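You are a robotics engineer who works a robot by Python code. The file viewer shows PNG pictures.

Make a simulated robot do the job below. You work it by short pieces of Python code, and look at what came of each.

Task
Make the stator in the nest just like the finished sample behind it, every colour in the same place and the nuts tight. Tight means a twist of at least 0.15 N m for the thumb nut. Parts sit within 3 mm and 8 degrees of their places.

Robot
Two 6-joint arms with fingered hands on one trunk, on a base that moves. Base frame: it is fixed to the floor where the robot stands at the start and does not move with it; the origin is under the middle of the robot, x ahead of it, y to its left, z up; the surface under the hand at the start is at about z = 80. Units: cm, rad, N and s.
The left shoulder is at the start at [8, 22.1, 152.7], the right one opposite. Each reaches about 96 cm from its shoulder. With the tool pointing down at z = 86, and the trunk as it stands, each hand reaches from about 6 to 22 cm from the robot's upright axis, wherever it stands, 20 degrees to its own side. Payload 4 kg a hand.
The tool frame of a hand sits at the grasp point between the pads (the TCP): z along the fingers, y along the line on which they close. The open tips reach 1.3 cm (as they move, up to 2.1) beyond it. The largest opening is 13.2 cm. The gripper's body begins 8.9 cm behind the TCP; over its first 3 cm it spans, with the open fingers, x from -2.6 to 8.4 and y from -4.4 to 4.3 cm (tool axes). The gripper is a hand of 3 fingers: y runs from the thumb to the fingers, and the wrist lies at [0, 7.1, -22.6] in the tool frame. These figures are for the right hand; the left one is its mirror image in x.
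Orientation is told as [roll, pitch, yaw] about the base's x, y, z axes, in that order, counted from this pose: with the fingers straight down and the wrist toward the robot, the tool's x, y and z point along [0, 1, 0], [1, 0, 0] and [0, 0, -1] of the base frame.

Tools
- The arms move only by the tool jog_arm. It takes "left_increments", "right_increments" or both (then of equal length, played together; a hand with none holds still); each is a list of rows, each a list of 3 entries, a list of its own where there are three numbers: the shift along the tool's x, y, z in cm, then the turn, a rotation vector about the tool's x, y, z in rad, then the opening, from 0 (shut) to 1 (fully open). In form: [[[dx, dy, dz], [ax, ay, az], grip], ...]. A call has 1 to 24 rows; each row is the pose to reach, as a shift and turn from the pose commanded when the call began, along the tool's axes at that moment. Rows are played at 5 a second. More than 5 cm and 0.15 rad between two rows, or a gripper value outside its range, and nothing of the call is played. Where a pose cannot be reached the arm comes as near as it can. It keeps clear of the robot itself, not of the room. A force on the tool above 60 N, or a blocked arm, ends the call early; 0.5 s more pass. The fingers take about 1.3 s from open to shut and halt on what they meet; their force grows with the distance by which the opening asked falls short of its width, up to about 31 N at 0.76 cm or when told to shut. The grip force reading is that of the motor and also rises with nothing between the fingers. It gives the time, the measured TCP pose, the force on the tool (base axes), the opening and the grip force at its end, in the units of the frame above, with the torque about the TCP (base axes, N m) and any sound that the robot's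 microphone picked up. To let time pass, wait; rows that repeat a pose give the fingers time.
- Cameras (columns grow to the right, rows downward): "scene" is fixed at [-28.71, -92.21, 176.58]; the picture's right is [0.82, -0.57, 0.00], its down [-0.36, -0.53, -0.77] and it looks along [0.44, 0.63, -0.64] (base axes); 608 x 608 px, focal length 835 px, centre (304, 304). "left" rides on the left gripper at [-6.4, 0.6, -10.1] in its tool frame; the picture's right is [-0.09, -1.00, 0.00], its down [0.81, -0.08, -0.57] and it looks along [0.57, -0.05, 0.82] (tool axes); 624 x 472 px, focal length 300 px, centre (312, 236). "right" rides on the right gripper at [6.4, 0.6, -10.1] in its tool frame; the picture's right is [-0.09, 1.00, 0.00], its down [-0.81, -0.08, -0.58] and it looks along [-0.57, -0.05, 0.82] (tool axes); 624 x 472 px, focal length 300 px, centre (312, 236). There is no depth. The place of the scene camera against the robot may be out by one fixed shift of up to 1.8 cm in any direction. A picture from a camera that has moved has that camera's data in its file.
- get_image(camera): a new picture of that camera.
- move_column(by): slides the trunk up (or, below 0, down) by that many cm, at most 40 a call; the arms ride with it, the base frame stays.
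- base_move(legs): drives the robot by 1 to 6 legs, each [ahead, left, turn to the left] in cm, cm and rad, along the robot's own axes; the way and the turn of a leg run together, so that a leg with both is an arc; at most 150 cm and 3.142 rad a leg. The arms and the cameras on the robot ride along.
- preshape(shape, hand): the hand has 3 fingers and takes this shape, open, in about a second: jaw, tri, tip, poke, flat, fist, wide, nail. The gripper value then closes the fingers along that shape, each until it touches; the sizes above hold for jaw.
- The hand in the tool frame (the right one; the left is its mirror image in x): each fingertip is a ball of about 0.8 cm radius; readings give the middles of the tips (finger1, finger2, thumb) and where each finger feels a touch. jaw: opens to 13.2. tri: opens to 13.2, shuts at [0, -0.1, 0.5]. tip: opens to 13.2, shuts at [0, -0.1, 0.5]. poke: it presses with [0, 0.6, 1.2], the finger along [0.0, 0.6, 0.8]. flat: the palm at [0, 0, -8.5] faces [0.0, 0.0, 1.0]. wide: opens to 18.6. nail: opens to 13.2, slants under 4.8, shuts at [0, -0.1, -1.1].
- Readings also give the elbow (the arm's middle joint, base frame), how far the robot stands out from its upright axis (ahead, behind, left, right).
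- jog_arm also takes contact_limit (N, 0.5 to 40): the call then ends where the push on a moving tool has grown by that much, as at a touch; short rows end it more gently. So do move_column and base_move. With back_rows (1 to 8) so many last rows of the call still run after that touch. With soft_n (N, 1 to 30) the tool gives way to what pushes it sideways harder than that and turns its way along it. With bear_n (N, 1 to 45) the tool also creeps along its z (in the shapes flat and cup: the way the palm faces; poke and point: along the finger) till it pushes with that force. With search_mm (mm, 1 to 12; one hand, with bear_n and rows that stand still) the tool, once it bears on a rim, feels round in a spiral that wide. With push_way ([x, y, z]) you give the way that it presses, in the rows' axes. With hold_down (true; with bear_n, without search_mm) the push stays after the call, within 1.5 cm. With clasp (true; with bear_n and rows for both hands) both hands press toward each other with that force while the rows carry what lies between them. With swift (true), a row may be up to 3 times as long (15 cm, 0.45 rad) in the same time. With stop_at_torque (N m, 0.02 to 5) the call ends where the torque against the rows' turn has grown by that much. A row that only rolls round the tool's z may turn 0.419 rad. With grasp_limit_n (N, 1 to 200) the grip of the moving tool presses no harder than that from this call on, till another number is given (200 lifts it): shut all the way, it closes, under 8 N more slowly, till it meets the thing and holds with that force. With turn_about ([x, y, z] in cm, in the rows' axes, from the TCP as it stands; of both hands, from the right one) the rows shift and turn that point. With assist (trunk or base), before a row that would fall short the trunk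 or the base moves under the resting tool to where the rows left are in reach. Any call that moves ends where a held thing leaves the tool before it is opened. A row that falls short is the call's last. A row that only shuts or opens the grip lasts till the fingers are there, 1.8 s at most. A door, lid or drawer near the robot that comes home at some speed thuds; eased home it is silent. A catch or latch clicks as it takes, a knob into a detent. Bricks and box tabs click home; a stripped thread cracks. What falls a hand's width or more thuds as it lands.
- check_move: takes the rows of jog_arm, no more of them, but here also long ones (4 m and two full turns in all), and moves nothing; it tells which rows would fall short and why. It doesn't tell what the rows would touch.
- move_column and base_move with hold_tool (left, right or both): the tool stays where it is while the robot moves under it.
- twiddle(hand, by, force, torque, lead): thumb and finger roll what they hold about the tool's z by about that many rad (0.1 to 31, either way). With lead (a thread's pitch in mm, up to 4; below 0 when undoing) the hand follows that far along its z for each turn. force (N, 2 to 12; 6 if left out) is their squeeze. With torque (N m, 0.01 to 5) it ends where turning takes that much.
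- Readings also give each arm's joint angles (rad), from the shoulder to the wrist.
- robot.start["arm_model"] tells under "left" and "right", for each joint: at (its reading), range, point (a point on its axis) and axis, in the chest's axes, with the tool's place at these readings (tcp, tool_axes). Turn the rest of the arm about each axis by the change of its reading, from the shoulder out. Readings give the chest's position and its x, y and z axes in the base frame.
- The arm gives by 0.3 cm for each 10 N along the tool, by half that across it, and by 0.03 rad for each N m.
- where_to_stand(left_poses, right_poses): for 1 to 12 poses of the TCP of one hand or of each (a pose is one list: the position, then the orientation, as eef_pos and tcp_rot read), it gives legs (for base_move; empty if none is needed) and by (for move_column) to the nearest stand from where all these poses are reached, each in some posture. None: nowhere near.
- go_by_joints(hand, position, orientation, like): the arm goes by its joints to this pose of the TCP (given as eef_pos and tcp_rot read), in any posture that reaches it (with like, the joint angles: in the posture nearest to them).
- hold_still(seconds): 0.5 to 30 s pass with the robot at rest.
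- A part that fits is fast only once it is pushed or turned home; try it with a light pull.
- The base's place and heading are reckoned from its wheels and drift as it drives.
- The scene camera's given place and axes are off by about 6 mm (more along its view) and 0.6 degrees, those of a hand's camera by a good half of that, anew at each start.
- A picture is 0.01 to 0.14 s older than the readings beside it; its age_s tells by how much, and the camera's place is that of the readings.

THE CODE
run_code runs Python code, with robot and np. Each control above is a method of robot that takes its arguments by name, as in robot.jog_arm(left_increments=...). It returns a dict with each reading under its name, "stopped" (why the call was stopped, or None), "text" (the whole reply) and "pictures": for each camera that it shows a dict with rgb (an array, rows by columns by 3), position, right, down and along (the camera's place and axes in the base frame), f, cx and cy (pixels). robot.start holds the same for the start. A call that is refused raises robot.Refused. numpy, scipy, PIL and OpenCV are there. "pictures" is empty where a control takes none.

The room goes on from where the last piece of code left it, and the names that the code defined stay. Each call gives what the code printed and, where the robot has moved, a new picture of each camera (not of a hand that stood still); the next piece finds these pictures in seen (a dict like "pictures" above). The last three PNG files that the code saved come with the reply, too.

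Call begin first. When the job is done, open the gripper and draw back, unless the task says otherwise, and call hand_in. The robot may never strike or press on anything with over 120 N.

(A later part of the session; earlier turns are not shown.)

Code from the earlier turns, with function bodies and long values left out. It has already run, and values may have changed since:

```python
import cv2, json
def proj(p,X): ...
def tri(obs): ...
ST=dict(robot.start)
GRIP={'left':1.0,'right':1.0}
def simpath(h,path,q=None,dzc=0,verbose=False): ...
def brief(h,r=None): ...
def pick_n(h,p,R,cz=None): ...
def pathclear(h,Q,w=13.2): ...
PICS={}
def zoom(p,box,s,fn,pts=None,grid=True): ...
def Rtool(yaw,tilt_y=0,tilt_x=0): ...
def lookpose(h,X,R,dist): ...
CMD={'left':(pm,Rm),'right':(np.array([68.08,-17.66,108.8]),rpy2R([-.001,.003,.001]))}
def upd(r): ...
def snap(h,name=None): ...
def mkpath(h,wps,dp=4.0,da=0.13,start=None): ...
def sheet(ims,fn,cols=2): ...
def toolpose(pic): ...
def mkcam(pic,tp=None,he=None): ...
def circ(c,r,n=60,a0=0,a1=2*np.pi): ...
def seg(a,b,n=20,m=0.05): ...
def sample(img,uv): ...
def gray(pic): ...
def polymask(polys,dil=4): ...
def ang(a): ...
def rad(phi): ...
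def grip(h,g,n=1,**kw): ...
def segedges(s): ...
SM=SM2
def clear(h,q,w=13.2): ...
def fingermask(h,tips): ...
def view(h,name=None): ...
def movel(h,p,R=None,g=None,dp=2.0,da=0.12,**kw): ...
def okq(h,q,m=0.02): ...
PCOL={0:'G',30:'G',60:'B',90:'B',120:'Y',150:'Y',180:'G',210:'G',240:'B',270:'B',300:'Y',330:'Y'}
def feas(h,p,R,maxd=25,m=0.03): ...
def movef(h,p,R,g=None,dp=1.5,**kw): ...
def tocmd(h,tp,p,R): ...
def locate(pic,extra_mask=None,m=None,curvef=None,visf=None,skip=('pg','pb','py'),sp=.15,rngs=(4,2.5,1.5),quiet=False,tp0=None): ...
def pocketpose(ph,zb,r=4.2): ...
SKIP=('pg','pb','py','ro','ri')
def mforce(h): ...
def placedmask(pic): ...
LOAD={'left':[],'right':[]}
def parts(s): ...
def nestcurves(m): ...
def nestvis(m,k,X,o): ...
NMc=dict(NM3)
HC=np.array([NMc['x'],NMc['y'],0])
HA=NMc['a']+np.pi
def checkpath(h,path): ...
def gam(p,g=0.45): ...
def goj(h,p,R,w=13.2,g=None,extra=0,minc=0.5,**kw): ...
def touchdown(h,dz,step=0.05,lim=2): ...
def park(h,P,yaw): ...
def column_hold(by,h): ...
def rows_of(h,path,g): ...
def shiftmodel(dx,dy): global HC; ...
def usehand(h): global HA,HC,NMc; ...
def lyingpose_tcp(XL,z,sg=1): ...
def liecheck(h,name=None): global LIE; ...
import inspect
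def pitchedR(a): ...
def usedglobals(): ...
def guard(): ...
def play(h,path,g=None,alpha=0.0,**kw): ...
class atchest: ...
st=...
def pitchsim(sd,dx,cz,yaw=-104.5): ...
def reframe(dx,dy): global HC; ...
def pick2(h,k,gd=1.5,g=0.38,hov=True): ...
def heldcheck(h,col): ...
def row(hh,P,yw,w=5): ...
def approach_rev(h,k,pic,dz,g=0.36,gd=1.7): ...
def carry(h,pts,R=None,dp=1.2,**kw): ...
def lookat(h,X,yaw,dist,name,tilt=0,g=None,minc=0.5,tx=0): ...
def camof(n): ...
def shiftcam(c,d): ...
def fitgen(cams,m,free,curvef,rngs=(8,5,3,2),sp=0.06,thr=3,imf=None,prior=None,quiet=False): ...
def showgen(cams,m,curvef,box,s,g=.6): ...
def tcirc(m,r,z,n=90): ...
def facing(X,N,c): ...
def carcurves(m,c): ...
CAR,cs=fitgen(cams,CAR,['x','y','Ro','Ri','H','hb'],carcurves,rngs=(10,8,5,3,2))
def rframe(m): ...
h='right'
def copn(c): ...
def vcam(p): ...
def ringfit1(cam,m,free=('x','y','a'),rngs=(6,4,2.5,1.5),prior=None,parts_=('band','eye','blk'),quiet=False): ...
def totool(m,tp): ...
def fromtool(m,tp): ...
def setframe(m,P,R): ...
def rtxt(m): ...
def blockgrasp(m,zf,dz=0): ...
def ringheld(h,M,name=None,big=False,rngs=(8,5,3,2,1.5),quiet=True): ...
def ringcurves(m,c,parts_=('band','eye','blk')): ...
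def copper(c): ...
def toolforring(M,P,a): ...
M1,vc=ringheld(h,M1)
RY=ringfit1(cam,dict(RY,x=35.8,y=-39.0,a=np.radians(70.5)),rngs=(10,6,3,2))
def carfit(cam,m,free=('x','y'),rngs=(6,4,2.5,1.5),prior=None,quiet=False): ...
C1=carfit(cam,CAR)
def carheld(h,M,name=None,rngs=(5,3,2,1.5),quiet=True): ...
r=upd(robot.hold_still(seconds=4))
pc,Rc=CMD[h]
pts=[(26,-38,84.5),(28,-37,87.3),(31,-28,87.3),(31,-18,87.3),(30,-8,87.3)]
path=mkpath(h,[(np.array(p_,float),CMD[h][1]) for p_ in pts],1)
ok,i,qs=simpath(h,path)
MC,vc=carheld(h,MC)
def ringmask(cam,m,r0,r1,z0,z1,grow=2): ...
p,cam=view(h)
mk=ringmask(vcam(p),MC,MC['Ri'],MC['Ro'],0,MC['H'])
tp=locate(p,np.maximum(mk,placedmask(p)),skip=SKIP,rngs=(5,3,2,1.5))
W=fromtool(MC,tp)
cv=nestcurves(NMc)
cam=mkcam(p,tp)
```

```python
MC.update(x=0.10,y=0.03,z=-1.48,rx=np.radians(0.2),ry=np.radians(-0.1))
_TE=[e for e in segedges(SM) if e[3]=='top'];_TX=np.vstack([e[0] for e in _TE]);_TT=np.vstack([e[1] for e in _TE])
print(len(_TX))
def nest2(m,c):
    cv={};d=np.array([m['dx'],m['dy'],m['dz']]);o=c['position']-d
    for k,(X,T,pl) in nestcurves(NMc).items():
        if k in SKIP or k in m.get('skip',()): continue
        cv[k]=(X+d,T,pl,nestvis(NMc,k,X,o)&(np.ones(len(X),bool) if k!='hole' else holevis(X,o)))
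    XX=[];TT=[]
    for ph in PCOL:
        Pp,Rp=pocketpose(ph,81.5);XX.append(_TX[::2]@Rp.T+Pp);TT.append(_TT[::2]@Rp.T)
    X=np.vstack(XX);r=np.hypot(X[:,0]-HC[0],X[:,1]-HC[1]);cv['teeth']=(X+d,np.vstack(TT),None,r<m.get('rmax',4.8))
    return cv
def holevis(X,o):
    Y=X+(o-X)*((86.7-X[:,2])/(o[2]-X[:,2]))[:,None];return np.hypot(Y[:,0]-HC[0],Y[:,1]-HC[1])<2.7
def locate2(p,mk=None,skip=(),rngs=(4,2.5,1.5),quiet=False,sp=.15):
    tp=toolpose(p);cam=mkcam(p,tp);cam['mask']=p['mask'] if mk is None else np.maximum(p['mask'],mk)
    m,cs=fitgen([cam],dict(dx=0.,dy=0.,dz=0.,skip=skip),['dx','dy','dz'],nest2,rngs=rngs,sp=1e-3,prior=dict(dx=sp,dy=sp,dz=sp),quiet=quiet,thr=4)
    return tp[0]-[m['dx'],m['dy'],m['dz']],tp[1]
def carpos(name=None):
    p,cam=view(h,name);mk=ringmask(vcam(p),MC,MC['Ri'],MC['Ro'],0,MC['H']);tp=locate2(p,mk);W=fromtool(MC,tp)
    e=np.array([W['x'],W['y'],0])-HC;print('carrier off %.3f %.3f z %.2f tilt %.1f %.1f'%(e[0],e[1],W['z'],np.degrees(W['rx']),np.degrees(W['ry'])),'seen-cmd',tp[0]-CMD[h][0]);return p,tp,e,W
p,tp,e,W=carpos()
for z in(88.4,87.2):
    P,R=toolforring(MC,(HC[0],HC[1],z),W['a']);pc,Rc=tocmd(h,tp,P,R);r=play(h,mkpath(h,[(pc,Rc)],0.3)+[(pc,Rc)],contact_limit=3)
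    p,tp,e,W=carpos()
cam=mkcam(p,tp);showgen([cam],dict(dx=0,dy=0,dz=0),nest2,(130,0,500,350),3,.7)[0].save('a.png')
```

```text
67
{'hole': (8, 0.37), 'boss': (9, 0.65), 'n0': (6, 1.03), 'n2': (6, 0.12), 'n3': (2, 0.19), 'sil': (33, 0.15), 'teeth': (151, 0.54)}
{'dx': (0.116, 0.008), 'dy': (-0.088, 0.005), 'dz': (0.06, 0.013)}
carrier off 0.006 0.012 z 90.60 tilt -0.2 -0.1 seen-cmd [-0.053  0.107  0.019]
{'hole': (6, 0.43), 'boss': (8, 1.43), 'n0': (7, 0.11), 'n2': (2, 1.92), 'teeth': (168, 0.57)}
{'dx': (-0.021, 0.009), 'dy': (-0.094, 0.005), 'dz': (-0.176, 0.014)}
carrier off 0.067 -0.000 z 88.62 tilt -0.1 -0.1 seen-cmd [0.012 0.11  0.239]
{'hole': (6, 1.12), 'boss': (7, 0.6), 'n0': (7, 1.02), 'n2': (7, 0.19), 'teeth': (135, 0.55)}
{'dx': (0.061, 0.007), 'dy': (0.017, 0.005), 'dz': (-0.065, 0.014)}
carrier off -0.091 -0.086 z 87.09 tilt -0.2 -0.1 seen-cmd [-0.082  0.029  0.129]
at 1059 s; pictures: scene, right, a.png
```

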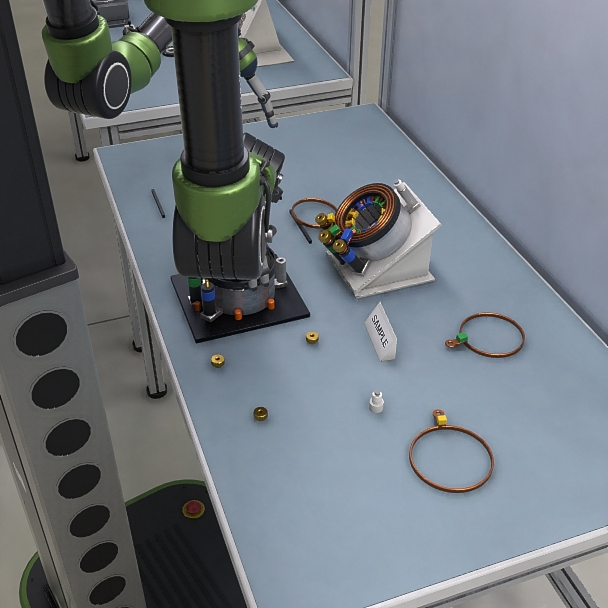

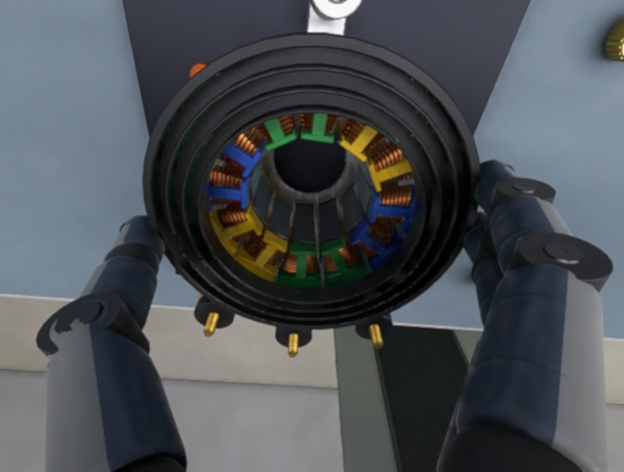

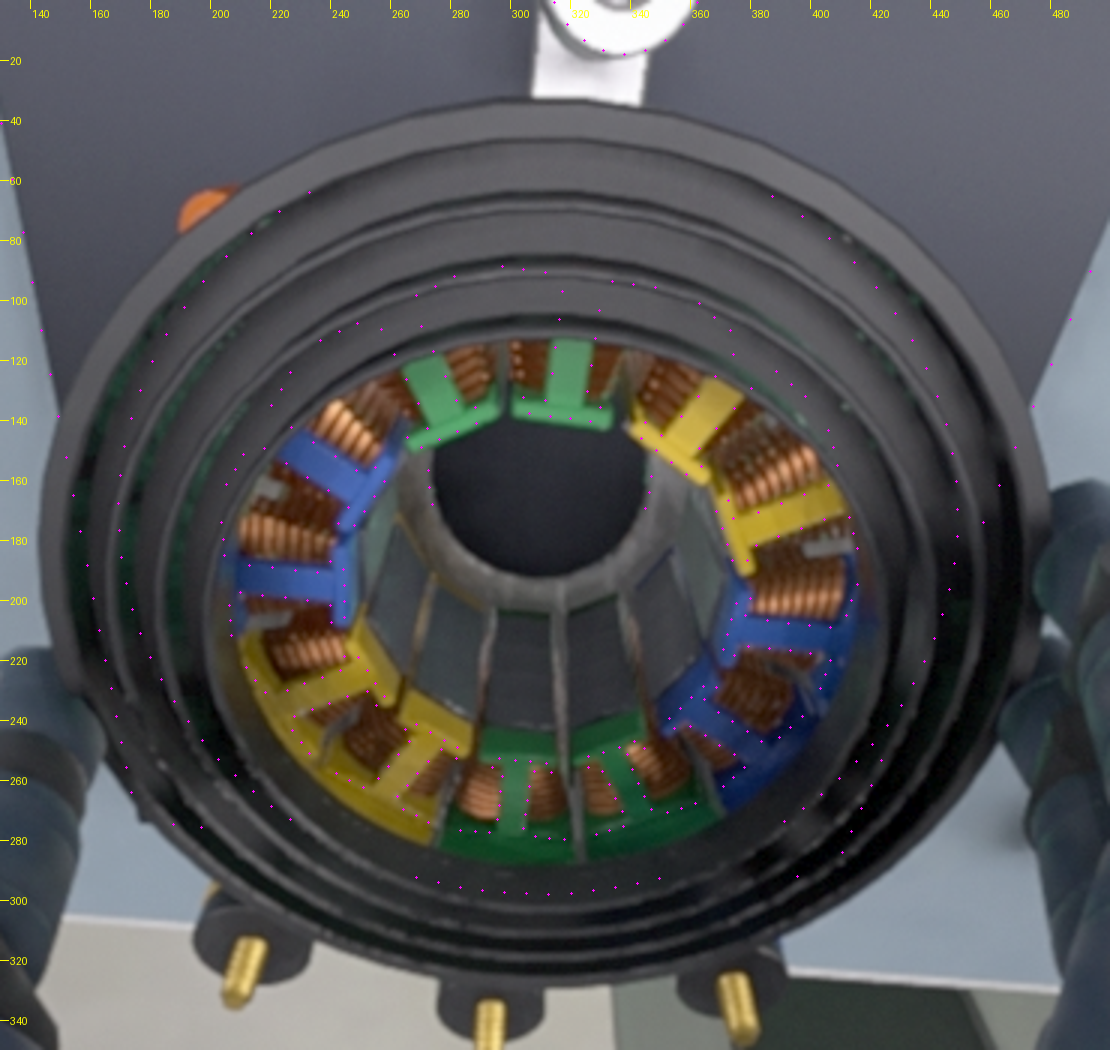

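```python
movel(h,CMD[h][0]-0.75*e);play(h,[CMD[h]]*2)
p,tp,e,W=carpos()
r=touchdown(h,1.2,step=0.05,lim=3);brief(h)
p,tp,e,W=carpos();carheld(h,MC)
```

```text
{'hole': (6, 1.15), 'boss': (7, 0.58), 'n0': (7, 0.5), 'n2': (7, 0.14), 'teeth': (143, 0.51)}
{'dx': (0.079, 0.007), 'dy': (0.015, 0.005), 'dz': (-0.029, 0.013)}
carrier off -0.054 -0.098 z 87.01 tilt -0.2 -0.1 seen-cmd [-0.115 -0.046  0.053]
  >> ["stopped in row 23 (right hand): the force on the tool changed by as much as was asked; the commanded pose now lies on the row's line, as far along as the tool got"]
  stop/dev: stopped in row 23 (right hand): the force on the tool changed by as much as was asked; the commanded pose now lies on the row's line, as far along as the tool got [-0.053  0.064  0.32  -0.331 -0.26  -0.038]
tcp [28.88 11.36 87.61] F [-1.6, -0.7, 0.4] tips z [np.float64(87.14), np.float64(87.16), np.float64(87.14)] touch [[0.97, 6.6, 0.1], [-0.98, 6.54, 0.09], [-0.01, -6.43, -0.02]] [np.float64(87.52), np.float64(87.53), np.float64(87.62)] tips [[1.21, 7.1, 0.48], [-1.24, 7.14, 0.46], [-0.03, -7.12, 0.46]]
right t 1064.6 pos [28.88, 11.36, 87.61] rpy [ -0.1  -0.1 -92.2] F [-1.6, -0.7, 0.4] M [0.04, 0.01, 0.0] w 12.65 gf 12.5 stop stopped in row 23 (right hand): the force on the tool changed by as much as was asked; the commanded pose now lies on the row's line, as far along as the tool got
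{'hole': (5, 1.28), 'boss': (7, 0.47), 'n0': (8, 0.71), 'n2': (8, 0.18), 'teeth': (118, 0.59)}
{'dx': (0.045, 0.007), 'dy': (-0.002, 0.005), 'dz': (-0.006, 0.012)}
carrier off -0.010 0.033 z 86.19 tilt -0.1 -0.1 seen-cmd [-0.016  0.018  0.055]
t 1064.6 c 0.08 0.08 -1.53 tilt -1.2 -0.2 a 92.1 | w 12.65 Fz -0.28
at 1065 s; pictures: scene, right
```

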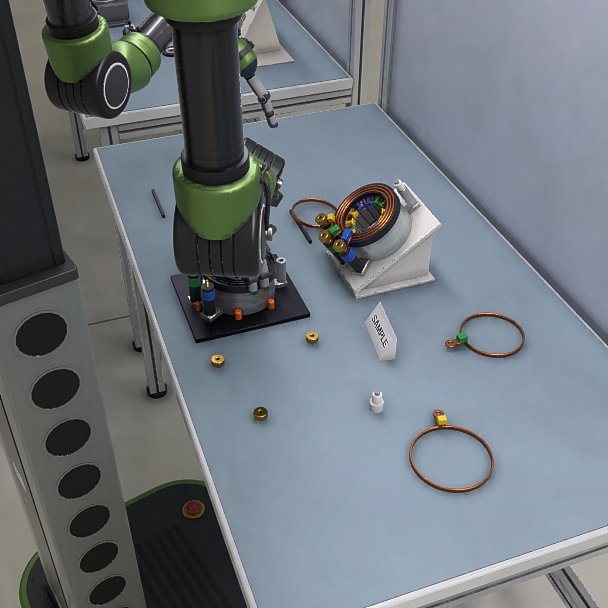

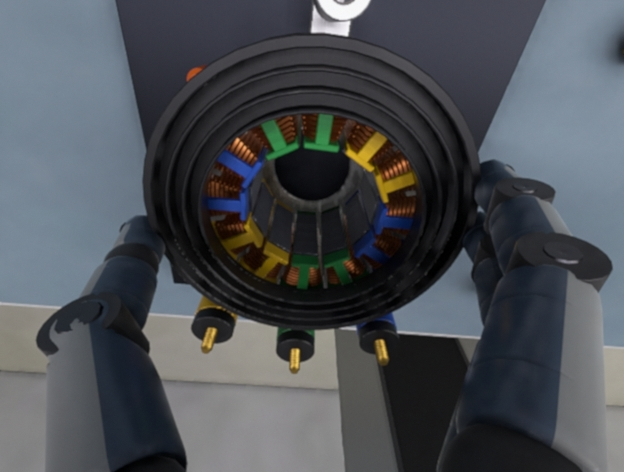

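```python
grip(h,0.76,n=2);brief(h)
movel(h,CMD[h][0]+[0,0,2],dp=0.4);movef(h,CMD[h][0]+[0,0,5],CMD[h][1]);snap(h,'nc_r0');PICS['nc_r0']['mask']=fingermask(h,np.array(ST[h+'_fingertips']))
goj(h,np.array([36,-26,98.]),Rtool(-92),w=15,extra=1)
r=upd(robot.preshape(shape='jaw',hand=h));GRIP[h]=1.0
h='left';usehand(h)
X=HC+rad(0)*2.5+[0,0,87.5]
for yw in(-160,-104.5,-60,-14.5,30,75.5,120):
    for tl,d in[(-20,19),(0,19),(25,21),(45,22)]:
        P,R=lookpose(h,X,Rtool(yw,tl),d);q=pick_n(h,P,R)
        if okq(h,q): print(yw,tl,P.round(1),(round(q[2],2),{k:round(float(v),1) for k,v in clear(h,q).items()}))
```

```text
right t 1066.1 pos [28.81, 11.36, 87.62] rpy [ -0.1  -0.1 -92.2] F [0.6, 0.2, 0.0] M [-0.02, 0.01, 0.0] w 14.08 gf 0.1 stop None
-160 -20 [25.4 13.8 94.2] (np.float64(1.88), {'table': 12.4, 'wall': 51.2, 'sample': 11.8, 'nest': 3.1, 'body': 14.8})
-160 0 [24.6 15.8 93. ] (np.float64(2.01), {'table': 11.6, 'wall': 53.1, 'sample': 12.9, 'nest': 2.5, 'body': 16.9})
-160 45 [22.6 20.9 88.8] (np.float64(1.61), {'table': 6.7, 'wall': 56.3, 'sample': 16.4, 'nest': 4.1, 'body': 2.5})
-104.5 0 [22.1 12.5 93. ] (np.float64(1.91), {'table': 11.6, 'wall': 55.4, 'sample': 19.2, 'nest': 2.4, 'body': 15.7})
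-104.5 25 [18.6 13.3 91.6] (np.float64(1.89), {'table': 9.7, 'wall': 63.3, 'sample': 23.0, 'nest': 1.5, 'body': 26.4})
30 -20 [27.9  9.9 94.2] (np.float64(1.87), {'table': 12.4, 'wall': 48.5, 'sample': 8.2, 'nest': 3.1, 'body': 5.5})
30 0 [29.   8.1 93. ] (np.float64(1.75), {'table': 11.6, 'wall': 42.5, 'sample': 6.7, 'nest': 2.3, 'body': 9.1})
30 45 [31.9  3.4 88.8] (np.float64(0.36), {'table': 6.7, 'wall': 27.4, 'sample': 0.9, 'nest': -0.6, 'body': 23.9})
75.5 -20 [28.8 11.5 94.2] (np.float64(1.98), {'table': 12.4, 'wall': 50.1, 'sample': 12.7, 'nest': 3.3, 'body': 5.9})
75.5 0 [30.8 11.  93. ] (np.float64(1.83), {'table': 11.6, 'wall': 43.8, 'sample': 9.9, 'nest': 2.4, 'body': 6.8})
75.5 25 [34.4 10.2 91.6] (np.float64(1.38), {'table': 9.7, 'wall': 33.4, 'sample': 3.1, 'nest': 1.1, 'body': 14.1})
75.5 45 [36.2  9.7 88.8] (np.float64(0.54), {'table': 6.7, 'wall': 25.0, 'sample': -3.8, 'nest': -0.0, 'body': 26.3})
120 -20 [28.3 13.2 94.2] (np.float64(2.01), {'table': 12.4, 'wall': 49.9, 'sample': 9.5, 'nest': 3.1, 'body': 15.2})
120 0 [30.1 14.3 93. ] (np.float64(1.94), {'table': 11.6, 'wall': 47.6, 'sample': 8.1, 'nest': 2.3, 'body': 5.3})
120 25 [33.2 16.2 91.6] (np.float64(1.59), {'table': 9.7, 'wall': 42.2, 'sample': 4.6, 'nest': 0.9, 'body': 8.5})
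120 45 [34.8 17.2 88.8] (np.float64(1.03), {'table': 6.7, 'wall': 37.8, 'sample': 2.0, 'nest': -0.7, 'body': 18.6})
at 1074 s; pictures: scene, right
```

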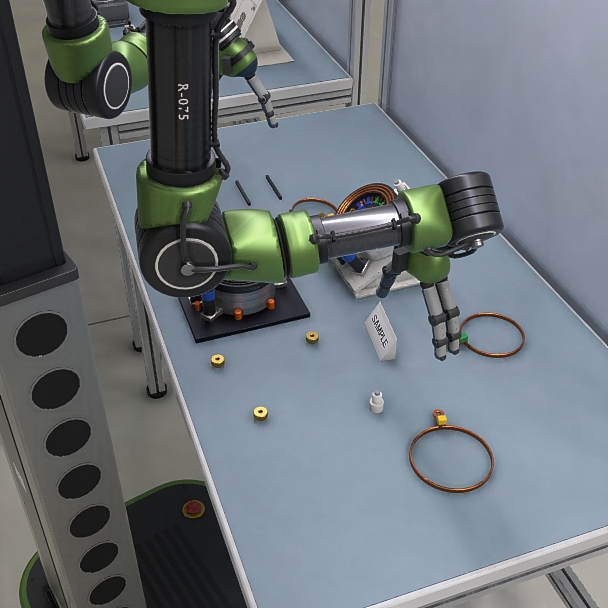

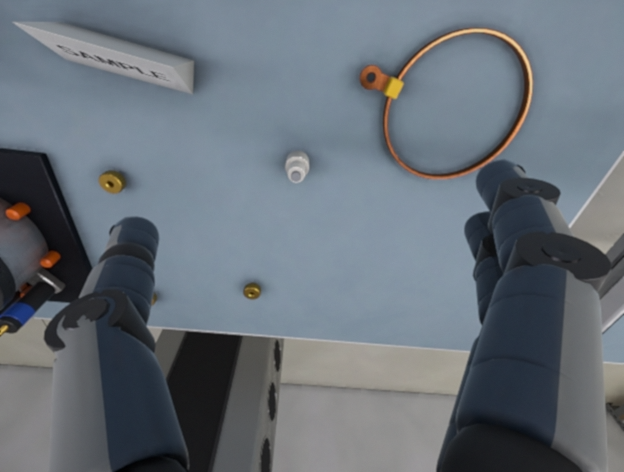

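```python
ims=[]
for nm,yw,tl,d in[('nc0',120,0,19),('nc1',75.5,-20,18),('nc2',30,0,19),('nc3',-104.5,0,19),('nc4',-160,45,22),('nc5',-160,0,19)]:
    p,cam=lookat(h,X,yw,d,nm,tl,minc=1.0);ims.append(zoom(gam(p,.6),(170,100,454,380),2,None))
sheet(ims,'a.png',3)
zoom(gam(PICS['nc4'],.6),(170,130,454,330),4.5,'b.png')
```

```text
Traceback (most recent call last):
  File "code165", line 3, in <module>
    p,cam=lookat(h,X,yw,d,nm,tl,minc=1.0);ims.append(zoom(gam(p,.6),(170,100,454,380),2,None))
          ~~~~~~^^^^^^^^^^^^^^^^^^^^^^^^^
  File "code136", line 2, in lookat
    R=Rtool(yaw,tilt,tx);P,R=lookpose(h,X,R,dist);R=feas(h,P,R);goj(h,P,R,g=g,extra=1,minc=minc)
                                                                ~~~^^^^^^^^^^^^^^^^^^^^^^^^^^^^^
  File "code65", line 4, in goj
    path,Q,c,dz=plan(h,qcmd(h),q1,w,extra=extra)
                ~~~~^^^^^^^^^^^^^^^^^^^^^^^^^^^^
  File "code60", line 10, in plan
    raise Exception(('no plan',c))
Exception: ('no plan', {'table': np.float64(6.7), 'wall': np.float64(35.9), 'sample': np.float64(9.0), 'nest': np.float64(2.7), 'body': np.float64(-5.5)})
at 1087 s; pictures: scene, left
```

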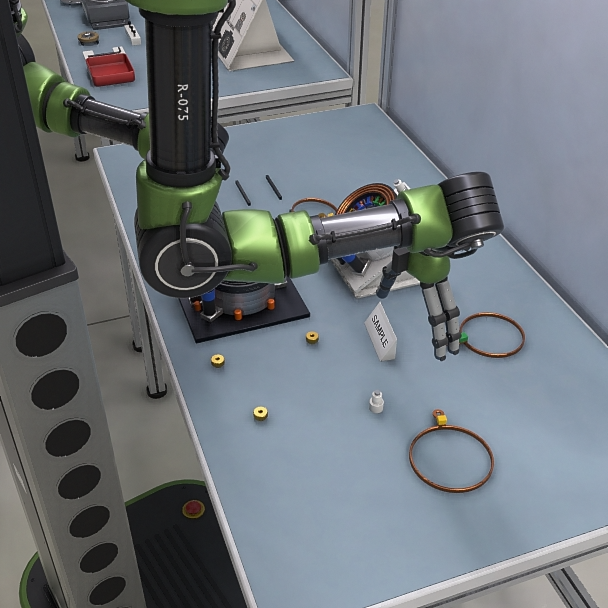

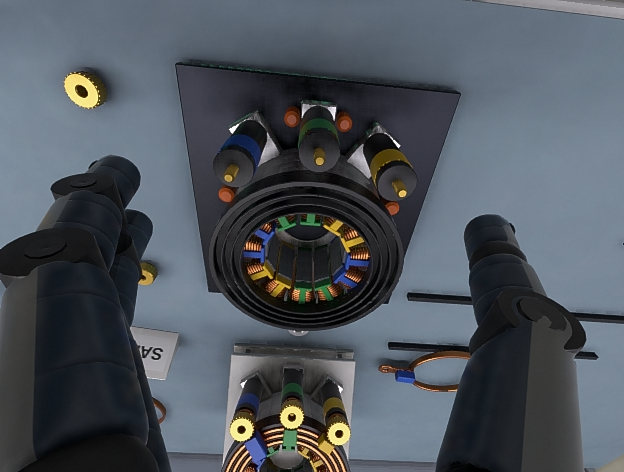

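```python
p,cam=lookat(h,X,-150,19,'nc5',0,minc=1.0)
names=['nc0','nc1','nc2','nc3','nc5']
CN=dict(CAR,x=HC[0],y=HC[1],z=86.2,rx=0.,ry=0.,a=0.)
def carmask(p,r0=None): return ringmask(mkcam(p),CN,r0 or CN['Ri'],CN['Ro'],0,CN['H'],3)
cams=[]
for n in names:
    p=PICS[n];tp=locate2(p,carmask(p),skip=('sil','far'),quiet=True,rngs=(5,3,2,1.5));print(n,tp[0]-toolpose(p)[0]);c=mkcam(p,tp);c['mask']=p['mask'];cams.append(c)
ims=[]
for c in cams:
    u,v=proj(c,HC+rad(0)*8.2+[0,0,88.5]);pl=[]
    for ph in(0,33,-33):
        S=HC+rad(ph)*8.24;pl+=[proj(c,circ(S+[0,0,88.0],1.05,30)[0]),proj(c,S+[0,0,89.1])]
    pl+=[proj(c,circ(HC+[0,0,87.7],6.56,90)[0])]
    ims.append(zoom(gam(c,.6),(u-110,v-80,u+110,v+80),3,None,pl))
sheet(ims,'a.png')
```

```text
nc0 [-0.059  0.007  0.147]
nc1 [-0.067 -0.13   0.075]
nc2 [-0.101 -0.027  0.068]
nc3 [ 0.    -0.024  0.032]
nc5 [ 0.013 -0.056 -0.007]
at 1090 s; pictures: scene, left, a.png
```

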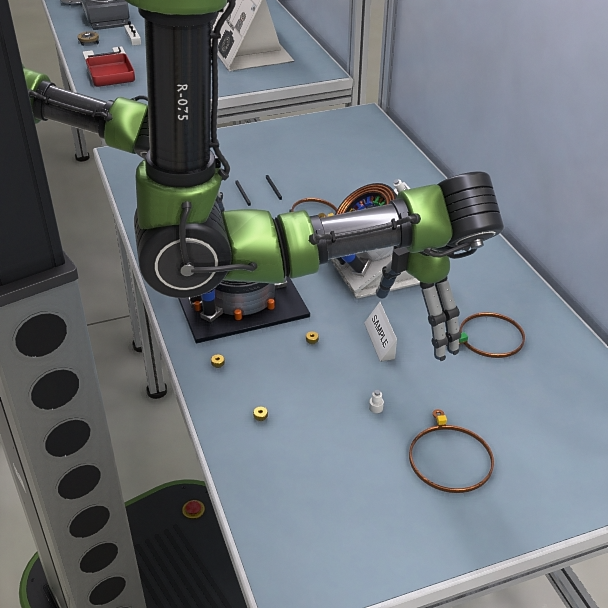

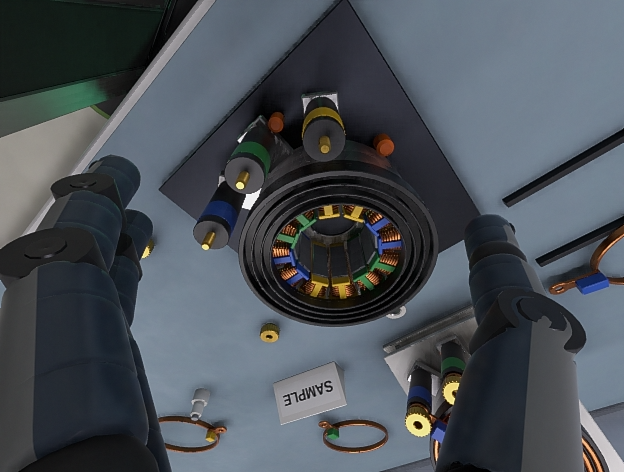

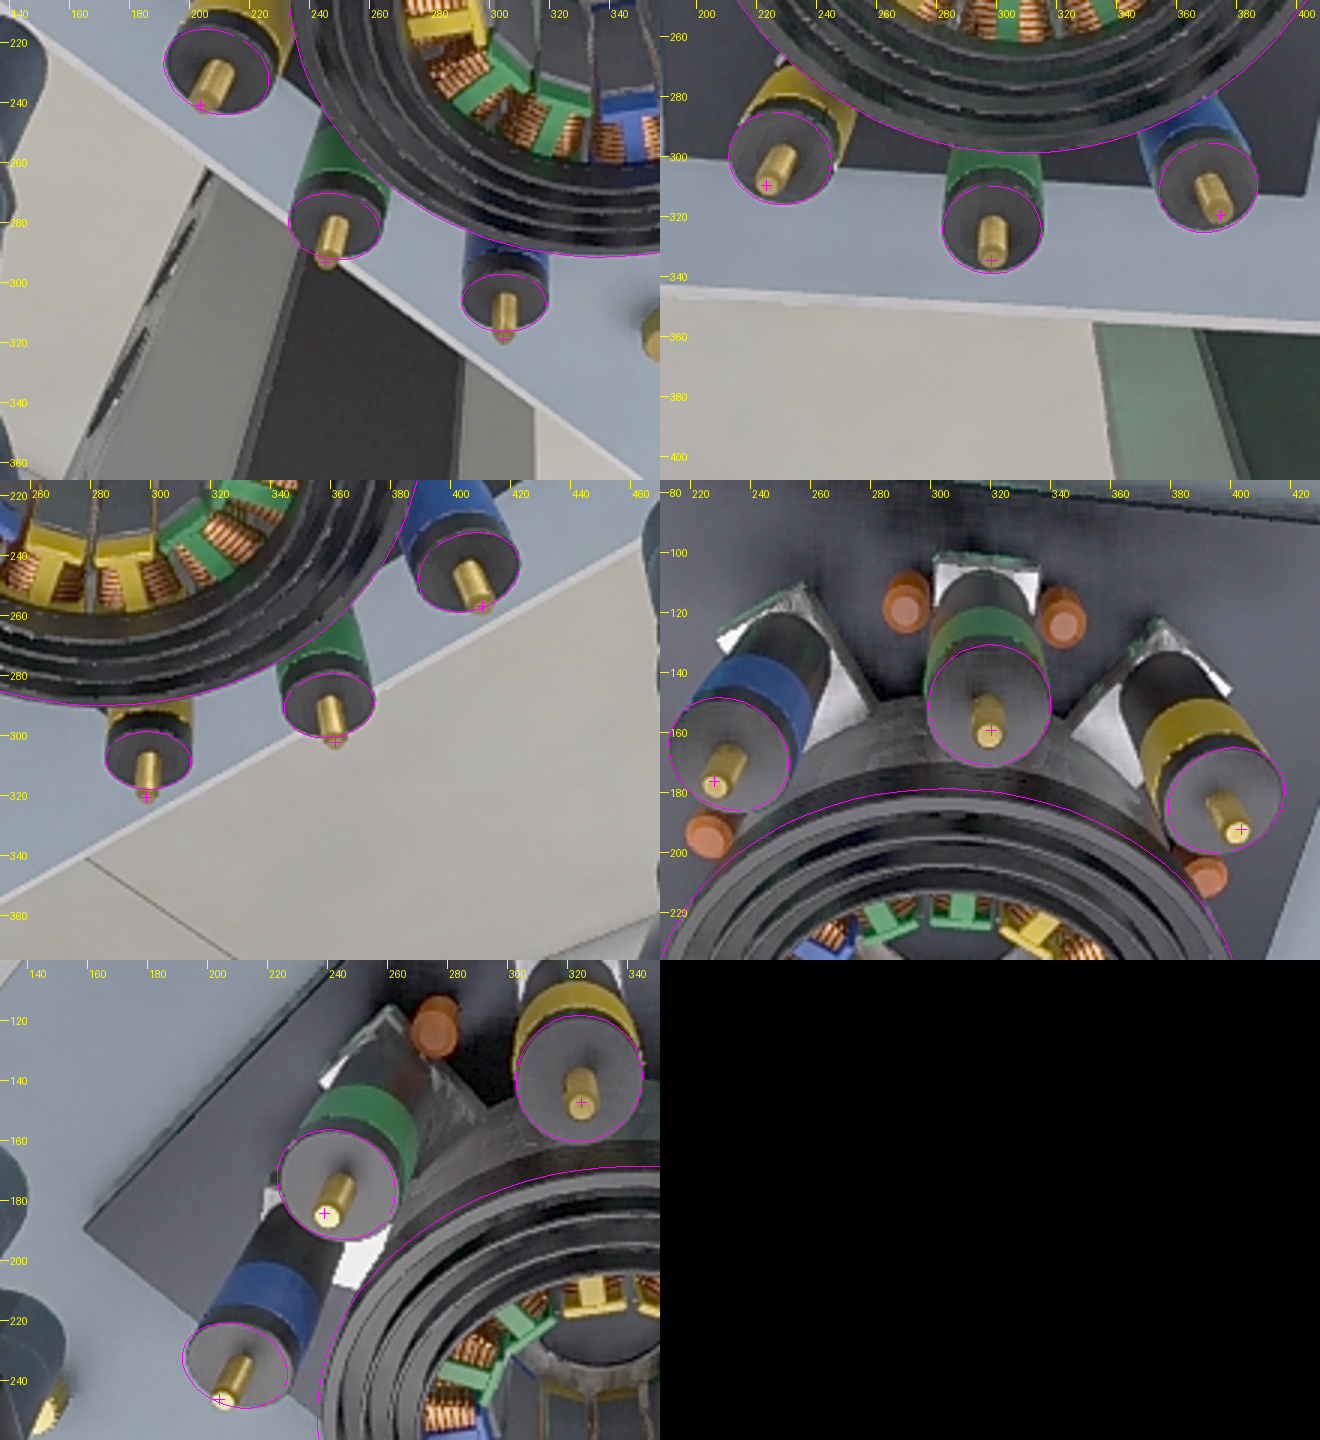

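```python
def studxy(m,i):
    a=HA+m['pa']+(0,m['pd'],-m['pd'])[i];return np.array([HC[0]+m['px'],HC[1]+m['py'],0])+ang(a)*m['pr']
def topcurves(m,c,posts=(0,1,2),studs=True):
    cv={};o=c['position'];mm=dict(m,x=HC[0]+m['cx'],y=HC[1]+m['cy'])
    X,T,N=tcirc(mm,m['Ro'],m['H']);cv['ot']=(X,T,None,facing(X,N,c)<-.03)
    X,T,N=tcirc(mm,m['Ri'],m['H']);cv['it']=(X,T,None,facing(X,N,c)>.05)
    for i in posts:
        S=studxy(m,i);X,T=circ(S+[0,0,m['pz']],m['pR'],24);N=np.c_[T[:,1],-T[:,0],T[:,2]]
        d=(o-S)*[1,1,0];d/=np.linalg.norm(d);n=np.array([-d[1],d[0],0]);f=facing(X,N,c)
        cv['p%d'%i]=(X,T,None,(f<0)&(np.abs(N@n)>.4))
        if studs:
            for sg in(1,-1):
                X,T=seg(S+sg*n*m['sr']+[0,0,m['pz']+.15],S+sg*n*m['sr']+[0,0,m['pz']+.9],6);cv['s%d%+d'%(i,sg)]=(X,T,None,np.full(6,np.hypot(*(o-S)[:2])>5))
    return cv
TOP=dict(CN,cx=0.,cy=0.,px=0.,py=0.,pa=0.,pd=np.radians(33),pr=8.24,pz=88.0,pR=1.05,sr=0.25)
TOP,cs=fitgen(cams,TOP,['cx','cy','z','rx','ry','pa','pd','pr','pz','pR','sr','Ro','Ri'],topcurves,rngs=(3,2,1.5),sp=0.03,thr=4)
print(np.degrees([TOP['pa'],TOP['pd'],TOP['rx'],TOP['ry']]))
for i,(a,b) in enumerate([((319.5,161.2),(239.8,185.3)),((228,177.8),(205.5,247)),((402,193.3),(324.7,148.8))]):
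    X_,r_=tri([(cs[3],*a),(cs[4],*b)]);print(X_,r_,studxy(TOP,i))
rs=np.arange(4.2,6.8,0.02);prof=0
for c in cs:
    g=gray(c);a=np.linspace(0,2*np.pi,180,endpoint=False)
    X_=np.stack([HC[0]+TOP['cx']+rs[:,None]*np.cos(a),HC[1]+TOP['cy']+rs[:,None]*np.sin(a),0*rs[:,None]*a+TOP['z']+TOP['H']],-1)
    prof=prof+sample(g,proj(c,X_)).mean(1)/5
print(' '.join('%.2f:%.0f'%(r,v) for r,v in zip(rs[::2],prof[::2])))
```

```text
{'ot': (330, 0.13), 'it': (120, 0.4), 'p0': (49, 0.12), 's0+1': (27, 0.11), 's0-1': (25, 0.11), 'p1': (47, 0.13), 's1+1': (30, 0.14), 's1-1': (30, 0.23), 'p2': (50, 0.16), 's2+1': (24, 0.22), 's2-1': (20, 0.17)}
{'cx': (0.011, 0.013), 'cy': (0.026, 0.008), 'z': (86.282, 0.026), 'rx': (-0.001, 0.001), 'ry': (-0.007, 0.001), 'pa': (0.002, 0.001), 'pd': (0.577, 0.001), 'pr': (8.186, 0.015), 'pz': (87.948, 0.029), 'pR': (1.075, 0.007), 'sr': (0.276, 0.003), 'Ro': (6.506, 0.01), 'Ri': (4.443, 0.008)}
[ 0.092 33.049 -0.06  -0.382]
[20.963 13.16  89.132] [0.015 0.015] [20.965 13.173  0.   ]
[21.132  8.494 89.1  ] [0. 0.] [21.125  8.519  0.   ]
[23.372 17.135 89.082] [0.007 0.007] [23.369 17.161  0.   ]
4.20:34 4.24:32 4.28:31 4.32:32 4.36:36 4.40:41 4.44:44 4.48:44 4.52:36 4.56:27 4.60:23 4.64:22 4.68:22 4.72:22 4.76:23 4.80:22 4.84:21 4.88:20 4.92:20 4.96:25 5.00:36 5.04:43 5.08:45 5.12:36 5.16:28 5.20:24 5.24:24 5.28:24 5.32:25 5.36:25 5.40:25 5.44:24 5.48:22 5.52:21 5.56:27 5.60:36 5.64:44 5.68:45 5.72:35 5.76:26 5.80:24 5.84:23 5.88:24 5.92:25 5.96:26 6.00:25 6.04:23 6.08:22 6.12:23 6.16:28 6.20:37 6.24:46 6.28:56 6.32:58 6.36:57 6.40:57 6.44:55 6.48:55 6.52:57 6.56:63 6.60:67 6.64:69 6.68:70 6.72:70 6.76:71
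at 1090 s; pictures: none, as the robot has not moved
```

```python
movel(h,CMD[h][0]+[0,3,6]);park('left',(38,42,104),-150)
h='right';usehand(h)
def ringroute(h,M,wps,start=None,dp=1.0,da=0.06):
    return mkpath(h,[toolforring(M,w[:3],np.radians(w[3])) for w in wps],dp,da,start=start)
aY=np.degrees(HA)-33;print(aY)
route=[(35.1,-38.5,82,63),(35.1,-38.5,85.5,63),(35,-28,85.5,95),(33,-18,85.5,120),(31,-9,85.5,aY),(31,-9,90.2,aY),(HC[0],HC[1],90.2,aY),(HC[0],HC[1],87,aY)]
st=toolforring(M1,route[0][:3],np.radians(63));path=ringroute(h,M1,route[1:],st);ok,i,qs=simpath(h,path,pick_n(h,*st));print(ok,i,len(path),pathclear(h,qs,1),np.min(qs,0),np.max(qs,0))
```

```text
Traceback (most recent call last):
  File "code168", line 1, in <module>
    movel(h,CMD[h][0]+[0,3,6]);park('left',(38,42,104),-150)
                               ~~~~^^^^^^^^^^^^^^^^^^^^^^^^^
  File "code81", line 3, in park
    P=np.array(P,float);goj(h,P,feas(h,P,Rtool(yaw),40),extra=1)
                                ~~~~^^^^^^^^^^^^^^^^^^^
  File "code34", line 10, in feas
    raise Exception(('not feasible',so))
Exception: ('not feasible', [array([ 0.613, -0.226,  2.061,  0.057, -1.142,  3.052])])
at 1091 s; pictures: scene, left
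```

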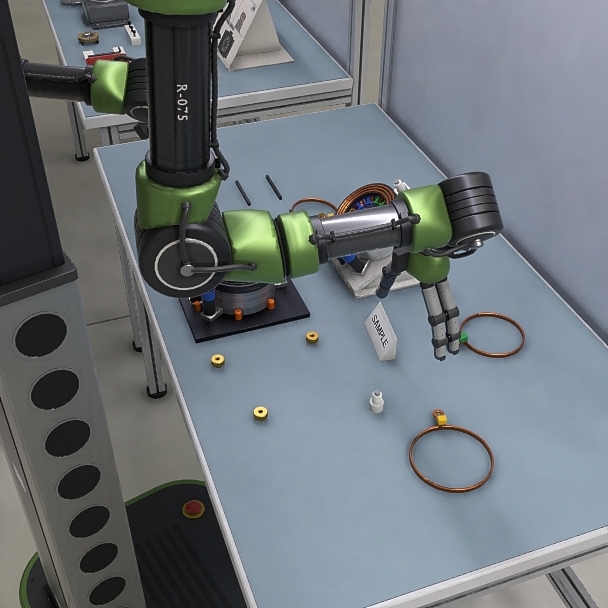

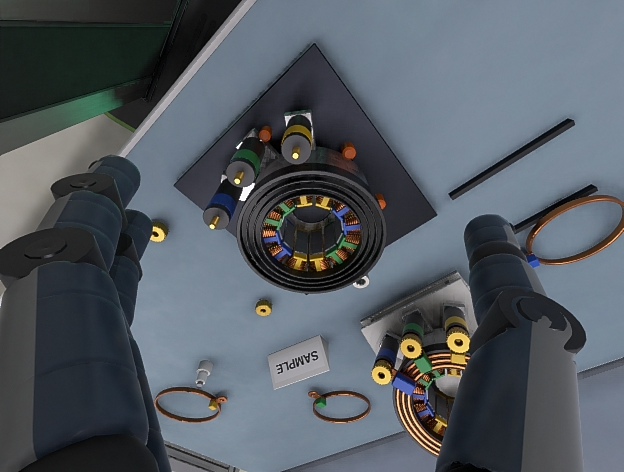

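```python
park('left',(38,42,104),-105)
h='right';usehand(h)
def ringroute(h,M,wps,start=None,dp=1.0,da=0.06):
    return mkpath(h,[toolforring(M,w[:3],np.radians(w[3])) for w in wps],dp,da,start=start)
aY=np.degrees(HA)-33;print(aY)
route=[(35.1,-38.5,82,63),(35.1,-38.5,85.5,63),(35,-28,85.5,95),(33,-18,85.5,120),(31,-9,85.5,aY),(31,-9,90.2,aY),(HC[0],HC[1],90.2,aY),(HC[0],HC[1],87,aY)]
st=toolforring(M1,route[0][:3],np.radians(63));path=ringroute(h,M1,route[1:],st);ok,i,qs=simpath(h,path,pick_n(h,*st));print(ok,i,len(path),pathclear(h,qs,1),np.min(qs,0),np.max(qs,0))
```

```text
132.47688426743971
True 66 66 {'table': np.float64(3.3), 'wall': np.float64(29.5), 'sample': np.float64(11.5), 'nest': np.float64(-1.9), 'body': np.float64(8.1)} [-1.364 -0.362  1.127 -0.771 -1.796 -1.181] [ 0.046  0.206  1.779 -0.679 -1.465 -0.91 ]
at 1094 s; pictures: scene, left
```

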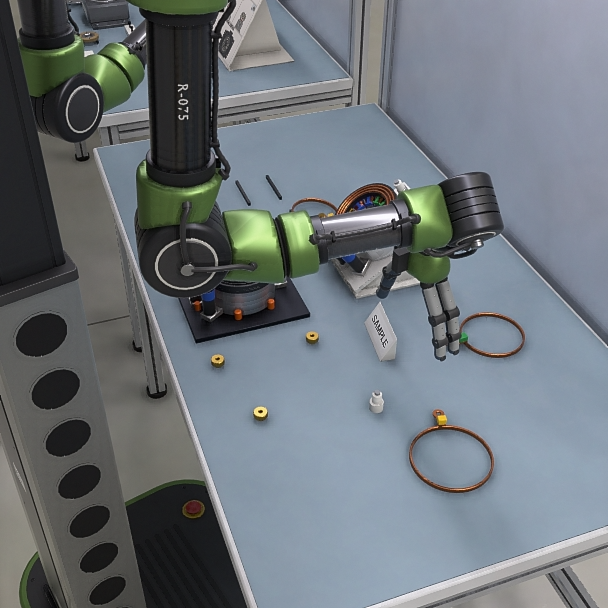

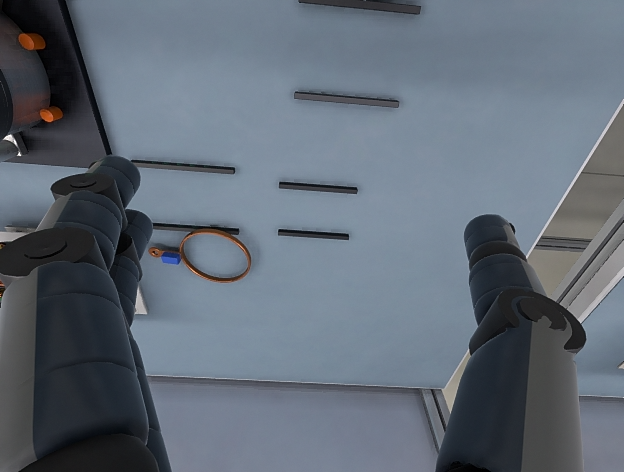

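```python
def pickring(h,m,zf=1.58,force=14,gap=0.5,goto=True,lift=2.4):
    g=((m['b1']+.53)-(m['b0']-.8)+gap-1.6)/13.2
    def bg(dz): P,R=blockgrasp(m,zf,dz);return P-R[:,1]*0.05,R
    if goto: P,R=bg(4);goj(h,P,feas(h,P,R),g=g,w=2)
    else: grip(h,g)
    for dz in(1.5,0.8):
        p,cam=view(h);m=ringfit1(cam,m,quiet=True,rngs=(8,5,3,2));print(rtxt(m),'| in tool',rtxt(totool(m,toolpose(p))))
        pc,Rc=tocmd(h,toolpose(p),*bg(dz));r=movel(h,pc,Rc,dp=0.6,contact_limit=3);assert not r['stopped']
    p,cam=view(h);m=ringfit1(cam,m,quiet=True);print(rtxt(m),'| in tool',rtxt(totool(m,toolpose(p))))
    pc,Rc=tocmd(h,toolpose(p),*bg(0));r=movel(h,pc,Rc,dp=0.15,contact_limit=3);brief(h)
    p,cam=view(h);M=totool(m,toolpose(p));im0=zoom(gam(p,.6),(230,150,400,280),4,None)
    r=grip(h,0.0,grasp_limit_n=force,n=2);print('w',ST[h+'_grip_width'],r.get(h+'_touch'),ST[h+'_fingertips'])
    M,vc=ringheld(h,M)
    for dz in(0.6,0.8,lift-1.4):
        movel(h,CMD[h][0]+[0,0,dz],dp=0.1);M,vc=ringheld(h,M)
    for i in range(2):
        r=upd(robot.hold_still(seconds=3));M,vc=ringheld(h,M)
    print('w',ST[h+'_grip_width'],r.get(h+'_touch'),ST[h+'_fingertips'])
    sheet([im0,zoom(gam(vc,.6),(230,150,400,280),4,None)],'b.png')
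    showgen([vc],M,ringcurves,(10,40,400,340) if h=='right' else (224,40,614,340),3,.8)[0].save('a.png')
    return M,m
MY,RY=pickring(h,RY)
```

```text
c 35.07 -38.54 80.18 tilt 0.0 0.0 a 62.5 | in tool c -6.38 -0.06 -6.00 tilt -0.1 0.3 a -0.4
c 34.99 -38.54 80.18 tilt 0.0 0.0 a 62.2 | in tool c -6.20 0.20 -3.56 tilt 0.3 -0.3 a -0.5
c 35.05 -38.51 80.18 tilt 0.0 0.0 a 62.3 | in tool c -6.16 -0.02 -2.80 tilt -0.1 0.1 a 0.4
  >> ["stopped in row 6 (right hand): the force on the tool changed by as much as was asked; the commanded pose now lies on the row's line, as far along as the tool got"]
  stop/dev: stopped in row 6 (right hand): the force on the tool changed by as much as was asked; the commanded pose now lies on the row's line, as far along as the tool got [0.094 0.048 0.138 0.372 0.145 0.   ]
right t 1105.1 pos [37.87, -33.03, 82.43] rpy [ 0.3 -0.2 62.3] F [0.2, -1.4, 1.7] M [0.02, -0.01, -0.04] w 1.24 gf 0.2 stop stopped in row 6 (right hand): the force on the tool changed by as much as was asked; the commanded pose now lies on the row's line, as far along as the tool got
w 0.51 [[0.54, 0.79, 0.39], [-0.64, 1.0, 0.68], [0.01, -0.1, 0.31]] [[1.12, 0.55, 0.34], [-1.24, 1.3, 0.54], [-0.02, -0.78, 0.26]]
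t 1106.7 c -5.99 0.05 -2.05 tilt 0.3 0.5 a -1.1 | block [ 0.38 -0.08 -0.51] | w 0.51 Fz 0.73
t 1108.2 c -5.98 0.33 -2.10 tilt 1.8 0.9 a -3.4 | block [ 0.4  -0.09 -0.62] | w 0.31 Fz 0.73
t 1110.2 c -5.85 0.41 -2.24 tilt 3.3 -0.8 a -3.5 | block [ 0.47 -0.07 -0.57] | w 0.39 Fz 0.73
t 1112.5 c -5.86 0.36 -2.24 tilt 1.9 -0.7 a -3.0 | block [ 0.47 -0.02 -0.58] | w 0.31 Fz 0.73
t 1115.5 c -5.86 0.37 -2.24 tilt 1.9 -0.7 a -2.9 | block [ 0.47 -0.01 -0.58] | w 0.31 Fz -0.89
t 1118.5 c -5.85 0.34 -2.35 tilt 1.3 -2.0 a -2.6 | block [ 0.44  0.01 -0.53] | w 0.35 Fz -0.96
w 0.35 [[0.65, 0.68, 0.4], [-0.72, 1.01, 0.5], [0.01, -0.1, 0.19]] [[1.22, 0.6, 0.53], [-1.24, 1.28, 0.45], [-0.06, -0.68, 0.32]]
at 1118 s; pictures: scene, right, b.png, a.png
```

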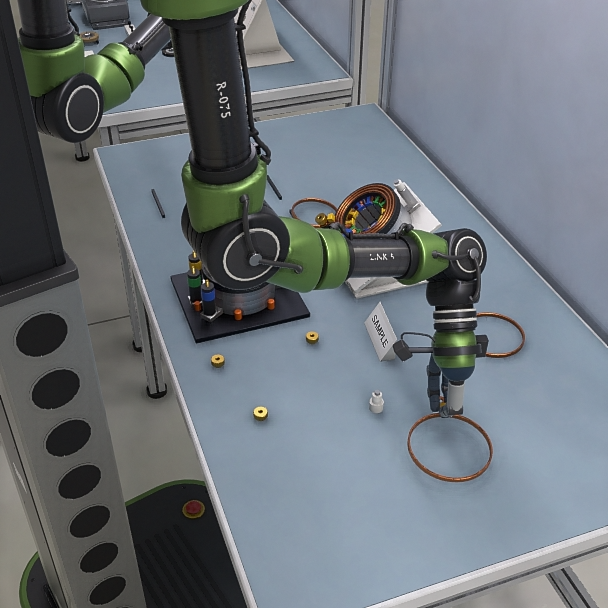

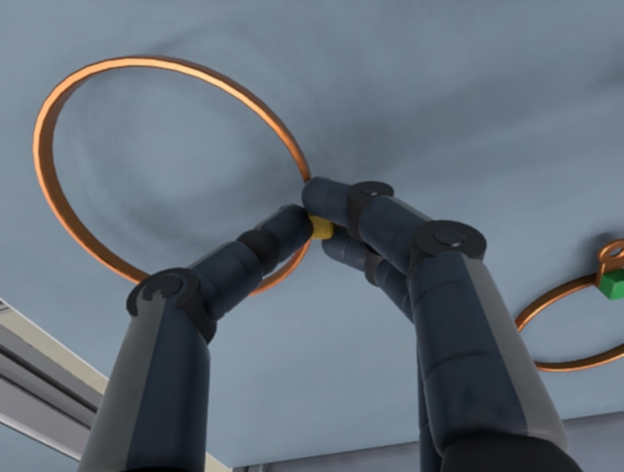

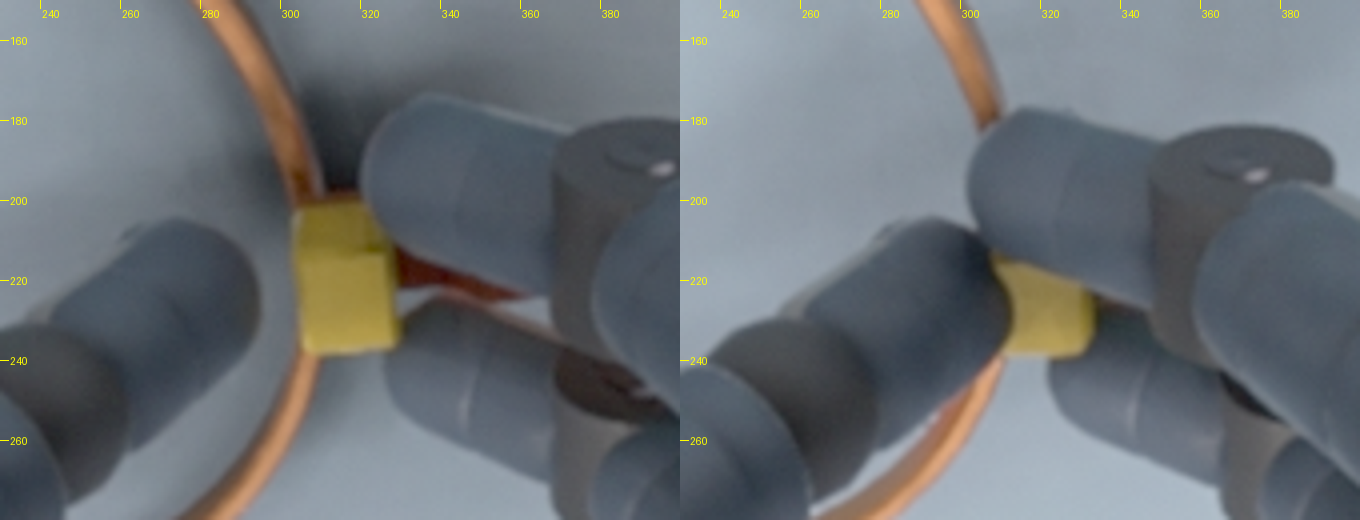

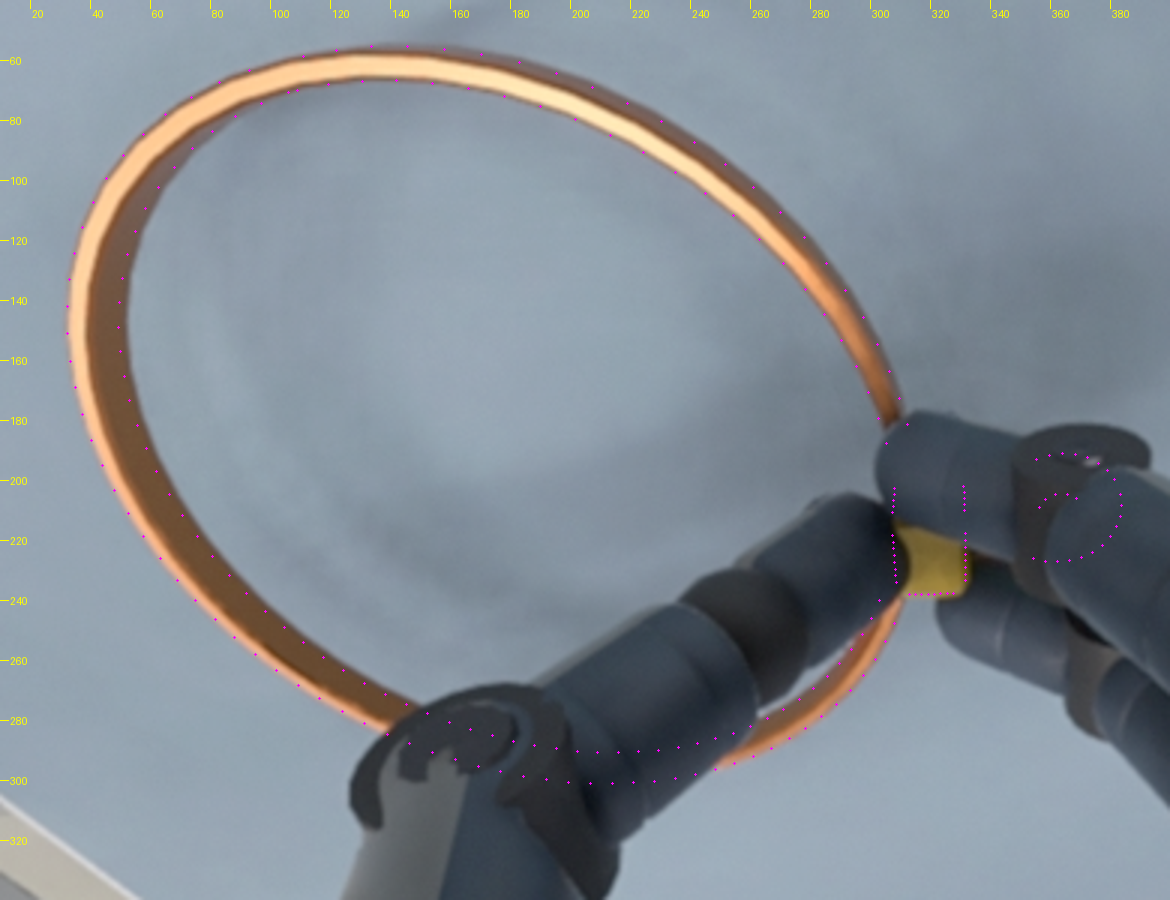

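```python
path=ringroute(h,MY,[(35,-38.5,82.2,63),(35,-37,82.2,80)],dp=0.6,da=0.04);play(h,path,alpha=0.2)
MY,vc=ringheld(h,MY)
for i in range(3):
    r=upd(robot.hold_still(seconds=3));MY,vc=ringheld(h,MY);print('   ',ST[h+'_grip_force'],r.get(h+'_touch'),ST[h+'_fingertips'])
```

```text
t 1120.8 c -5.83 0.34 -2.40 tilt 1.1 -2.1 a -3.0 | block [ 0.46 -0.03 -0.57] | w 0.39 Fz -0.96
t 1123.8 c -5.83 0.35 -2.41 tilt 1.1 -2.3 a -3.0 | block [ 0.46 -0.01 -0.56] | w 0.39 Fz -1.04
    14.0 [[0.59, 0.72, 0.39], [-0.65, 1.02, 0.51], [-0.01, -0.03, 0.23]] [[1.22, 0.6, 0.53], [-1.24, 1.28, 0.45], [-0.06, -0.68, 0.32]]
t 1126.8 c -5.83 0.35 -2.41 tilt 1.1 -2.2 a -3.0 | block [ 0.46 -0.02 -0.57] | w 0.39 Fz -0.95
    13.3 [[0.49, 0.7, 0.34], [-0.75, 1.04, 0.55], [0.02, -0.18, 0.2]] [[1.22, 0.6, 0.53], [-1.24, 1.28, 0.45], [-0.06, -0.68, 0.32]]
t 1129.8 c -5.80 0.36 -2.56 tilt 1.2 -3.7 a -2.9 | block [ 0.43 -0.   -0.56] | w 0.35 Fz -0.98
    13.8 [[0.58, 0.76, 0.38], [-0.7, 0.93, 0.46], [0.02, -0.07, 0.24]] [[1.22, 0.6, 0.53], [-1.24, 1.28, 0.45], [-0.06, -0.68, 0.32]]
at 1130 s; pictures: scene, right
```

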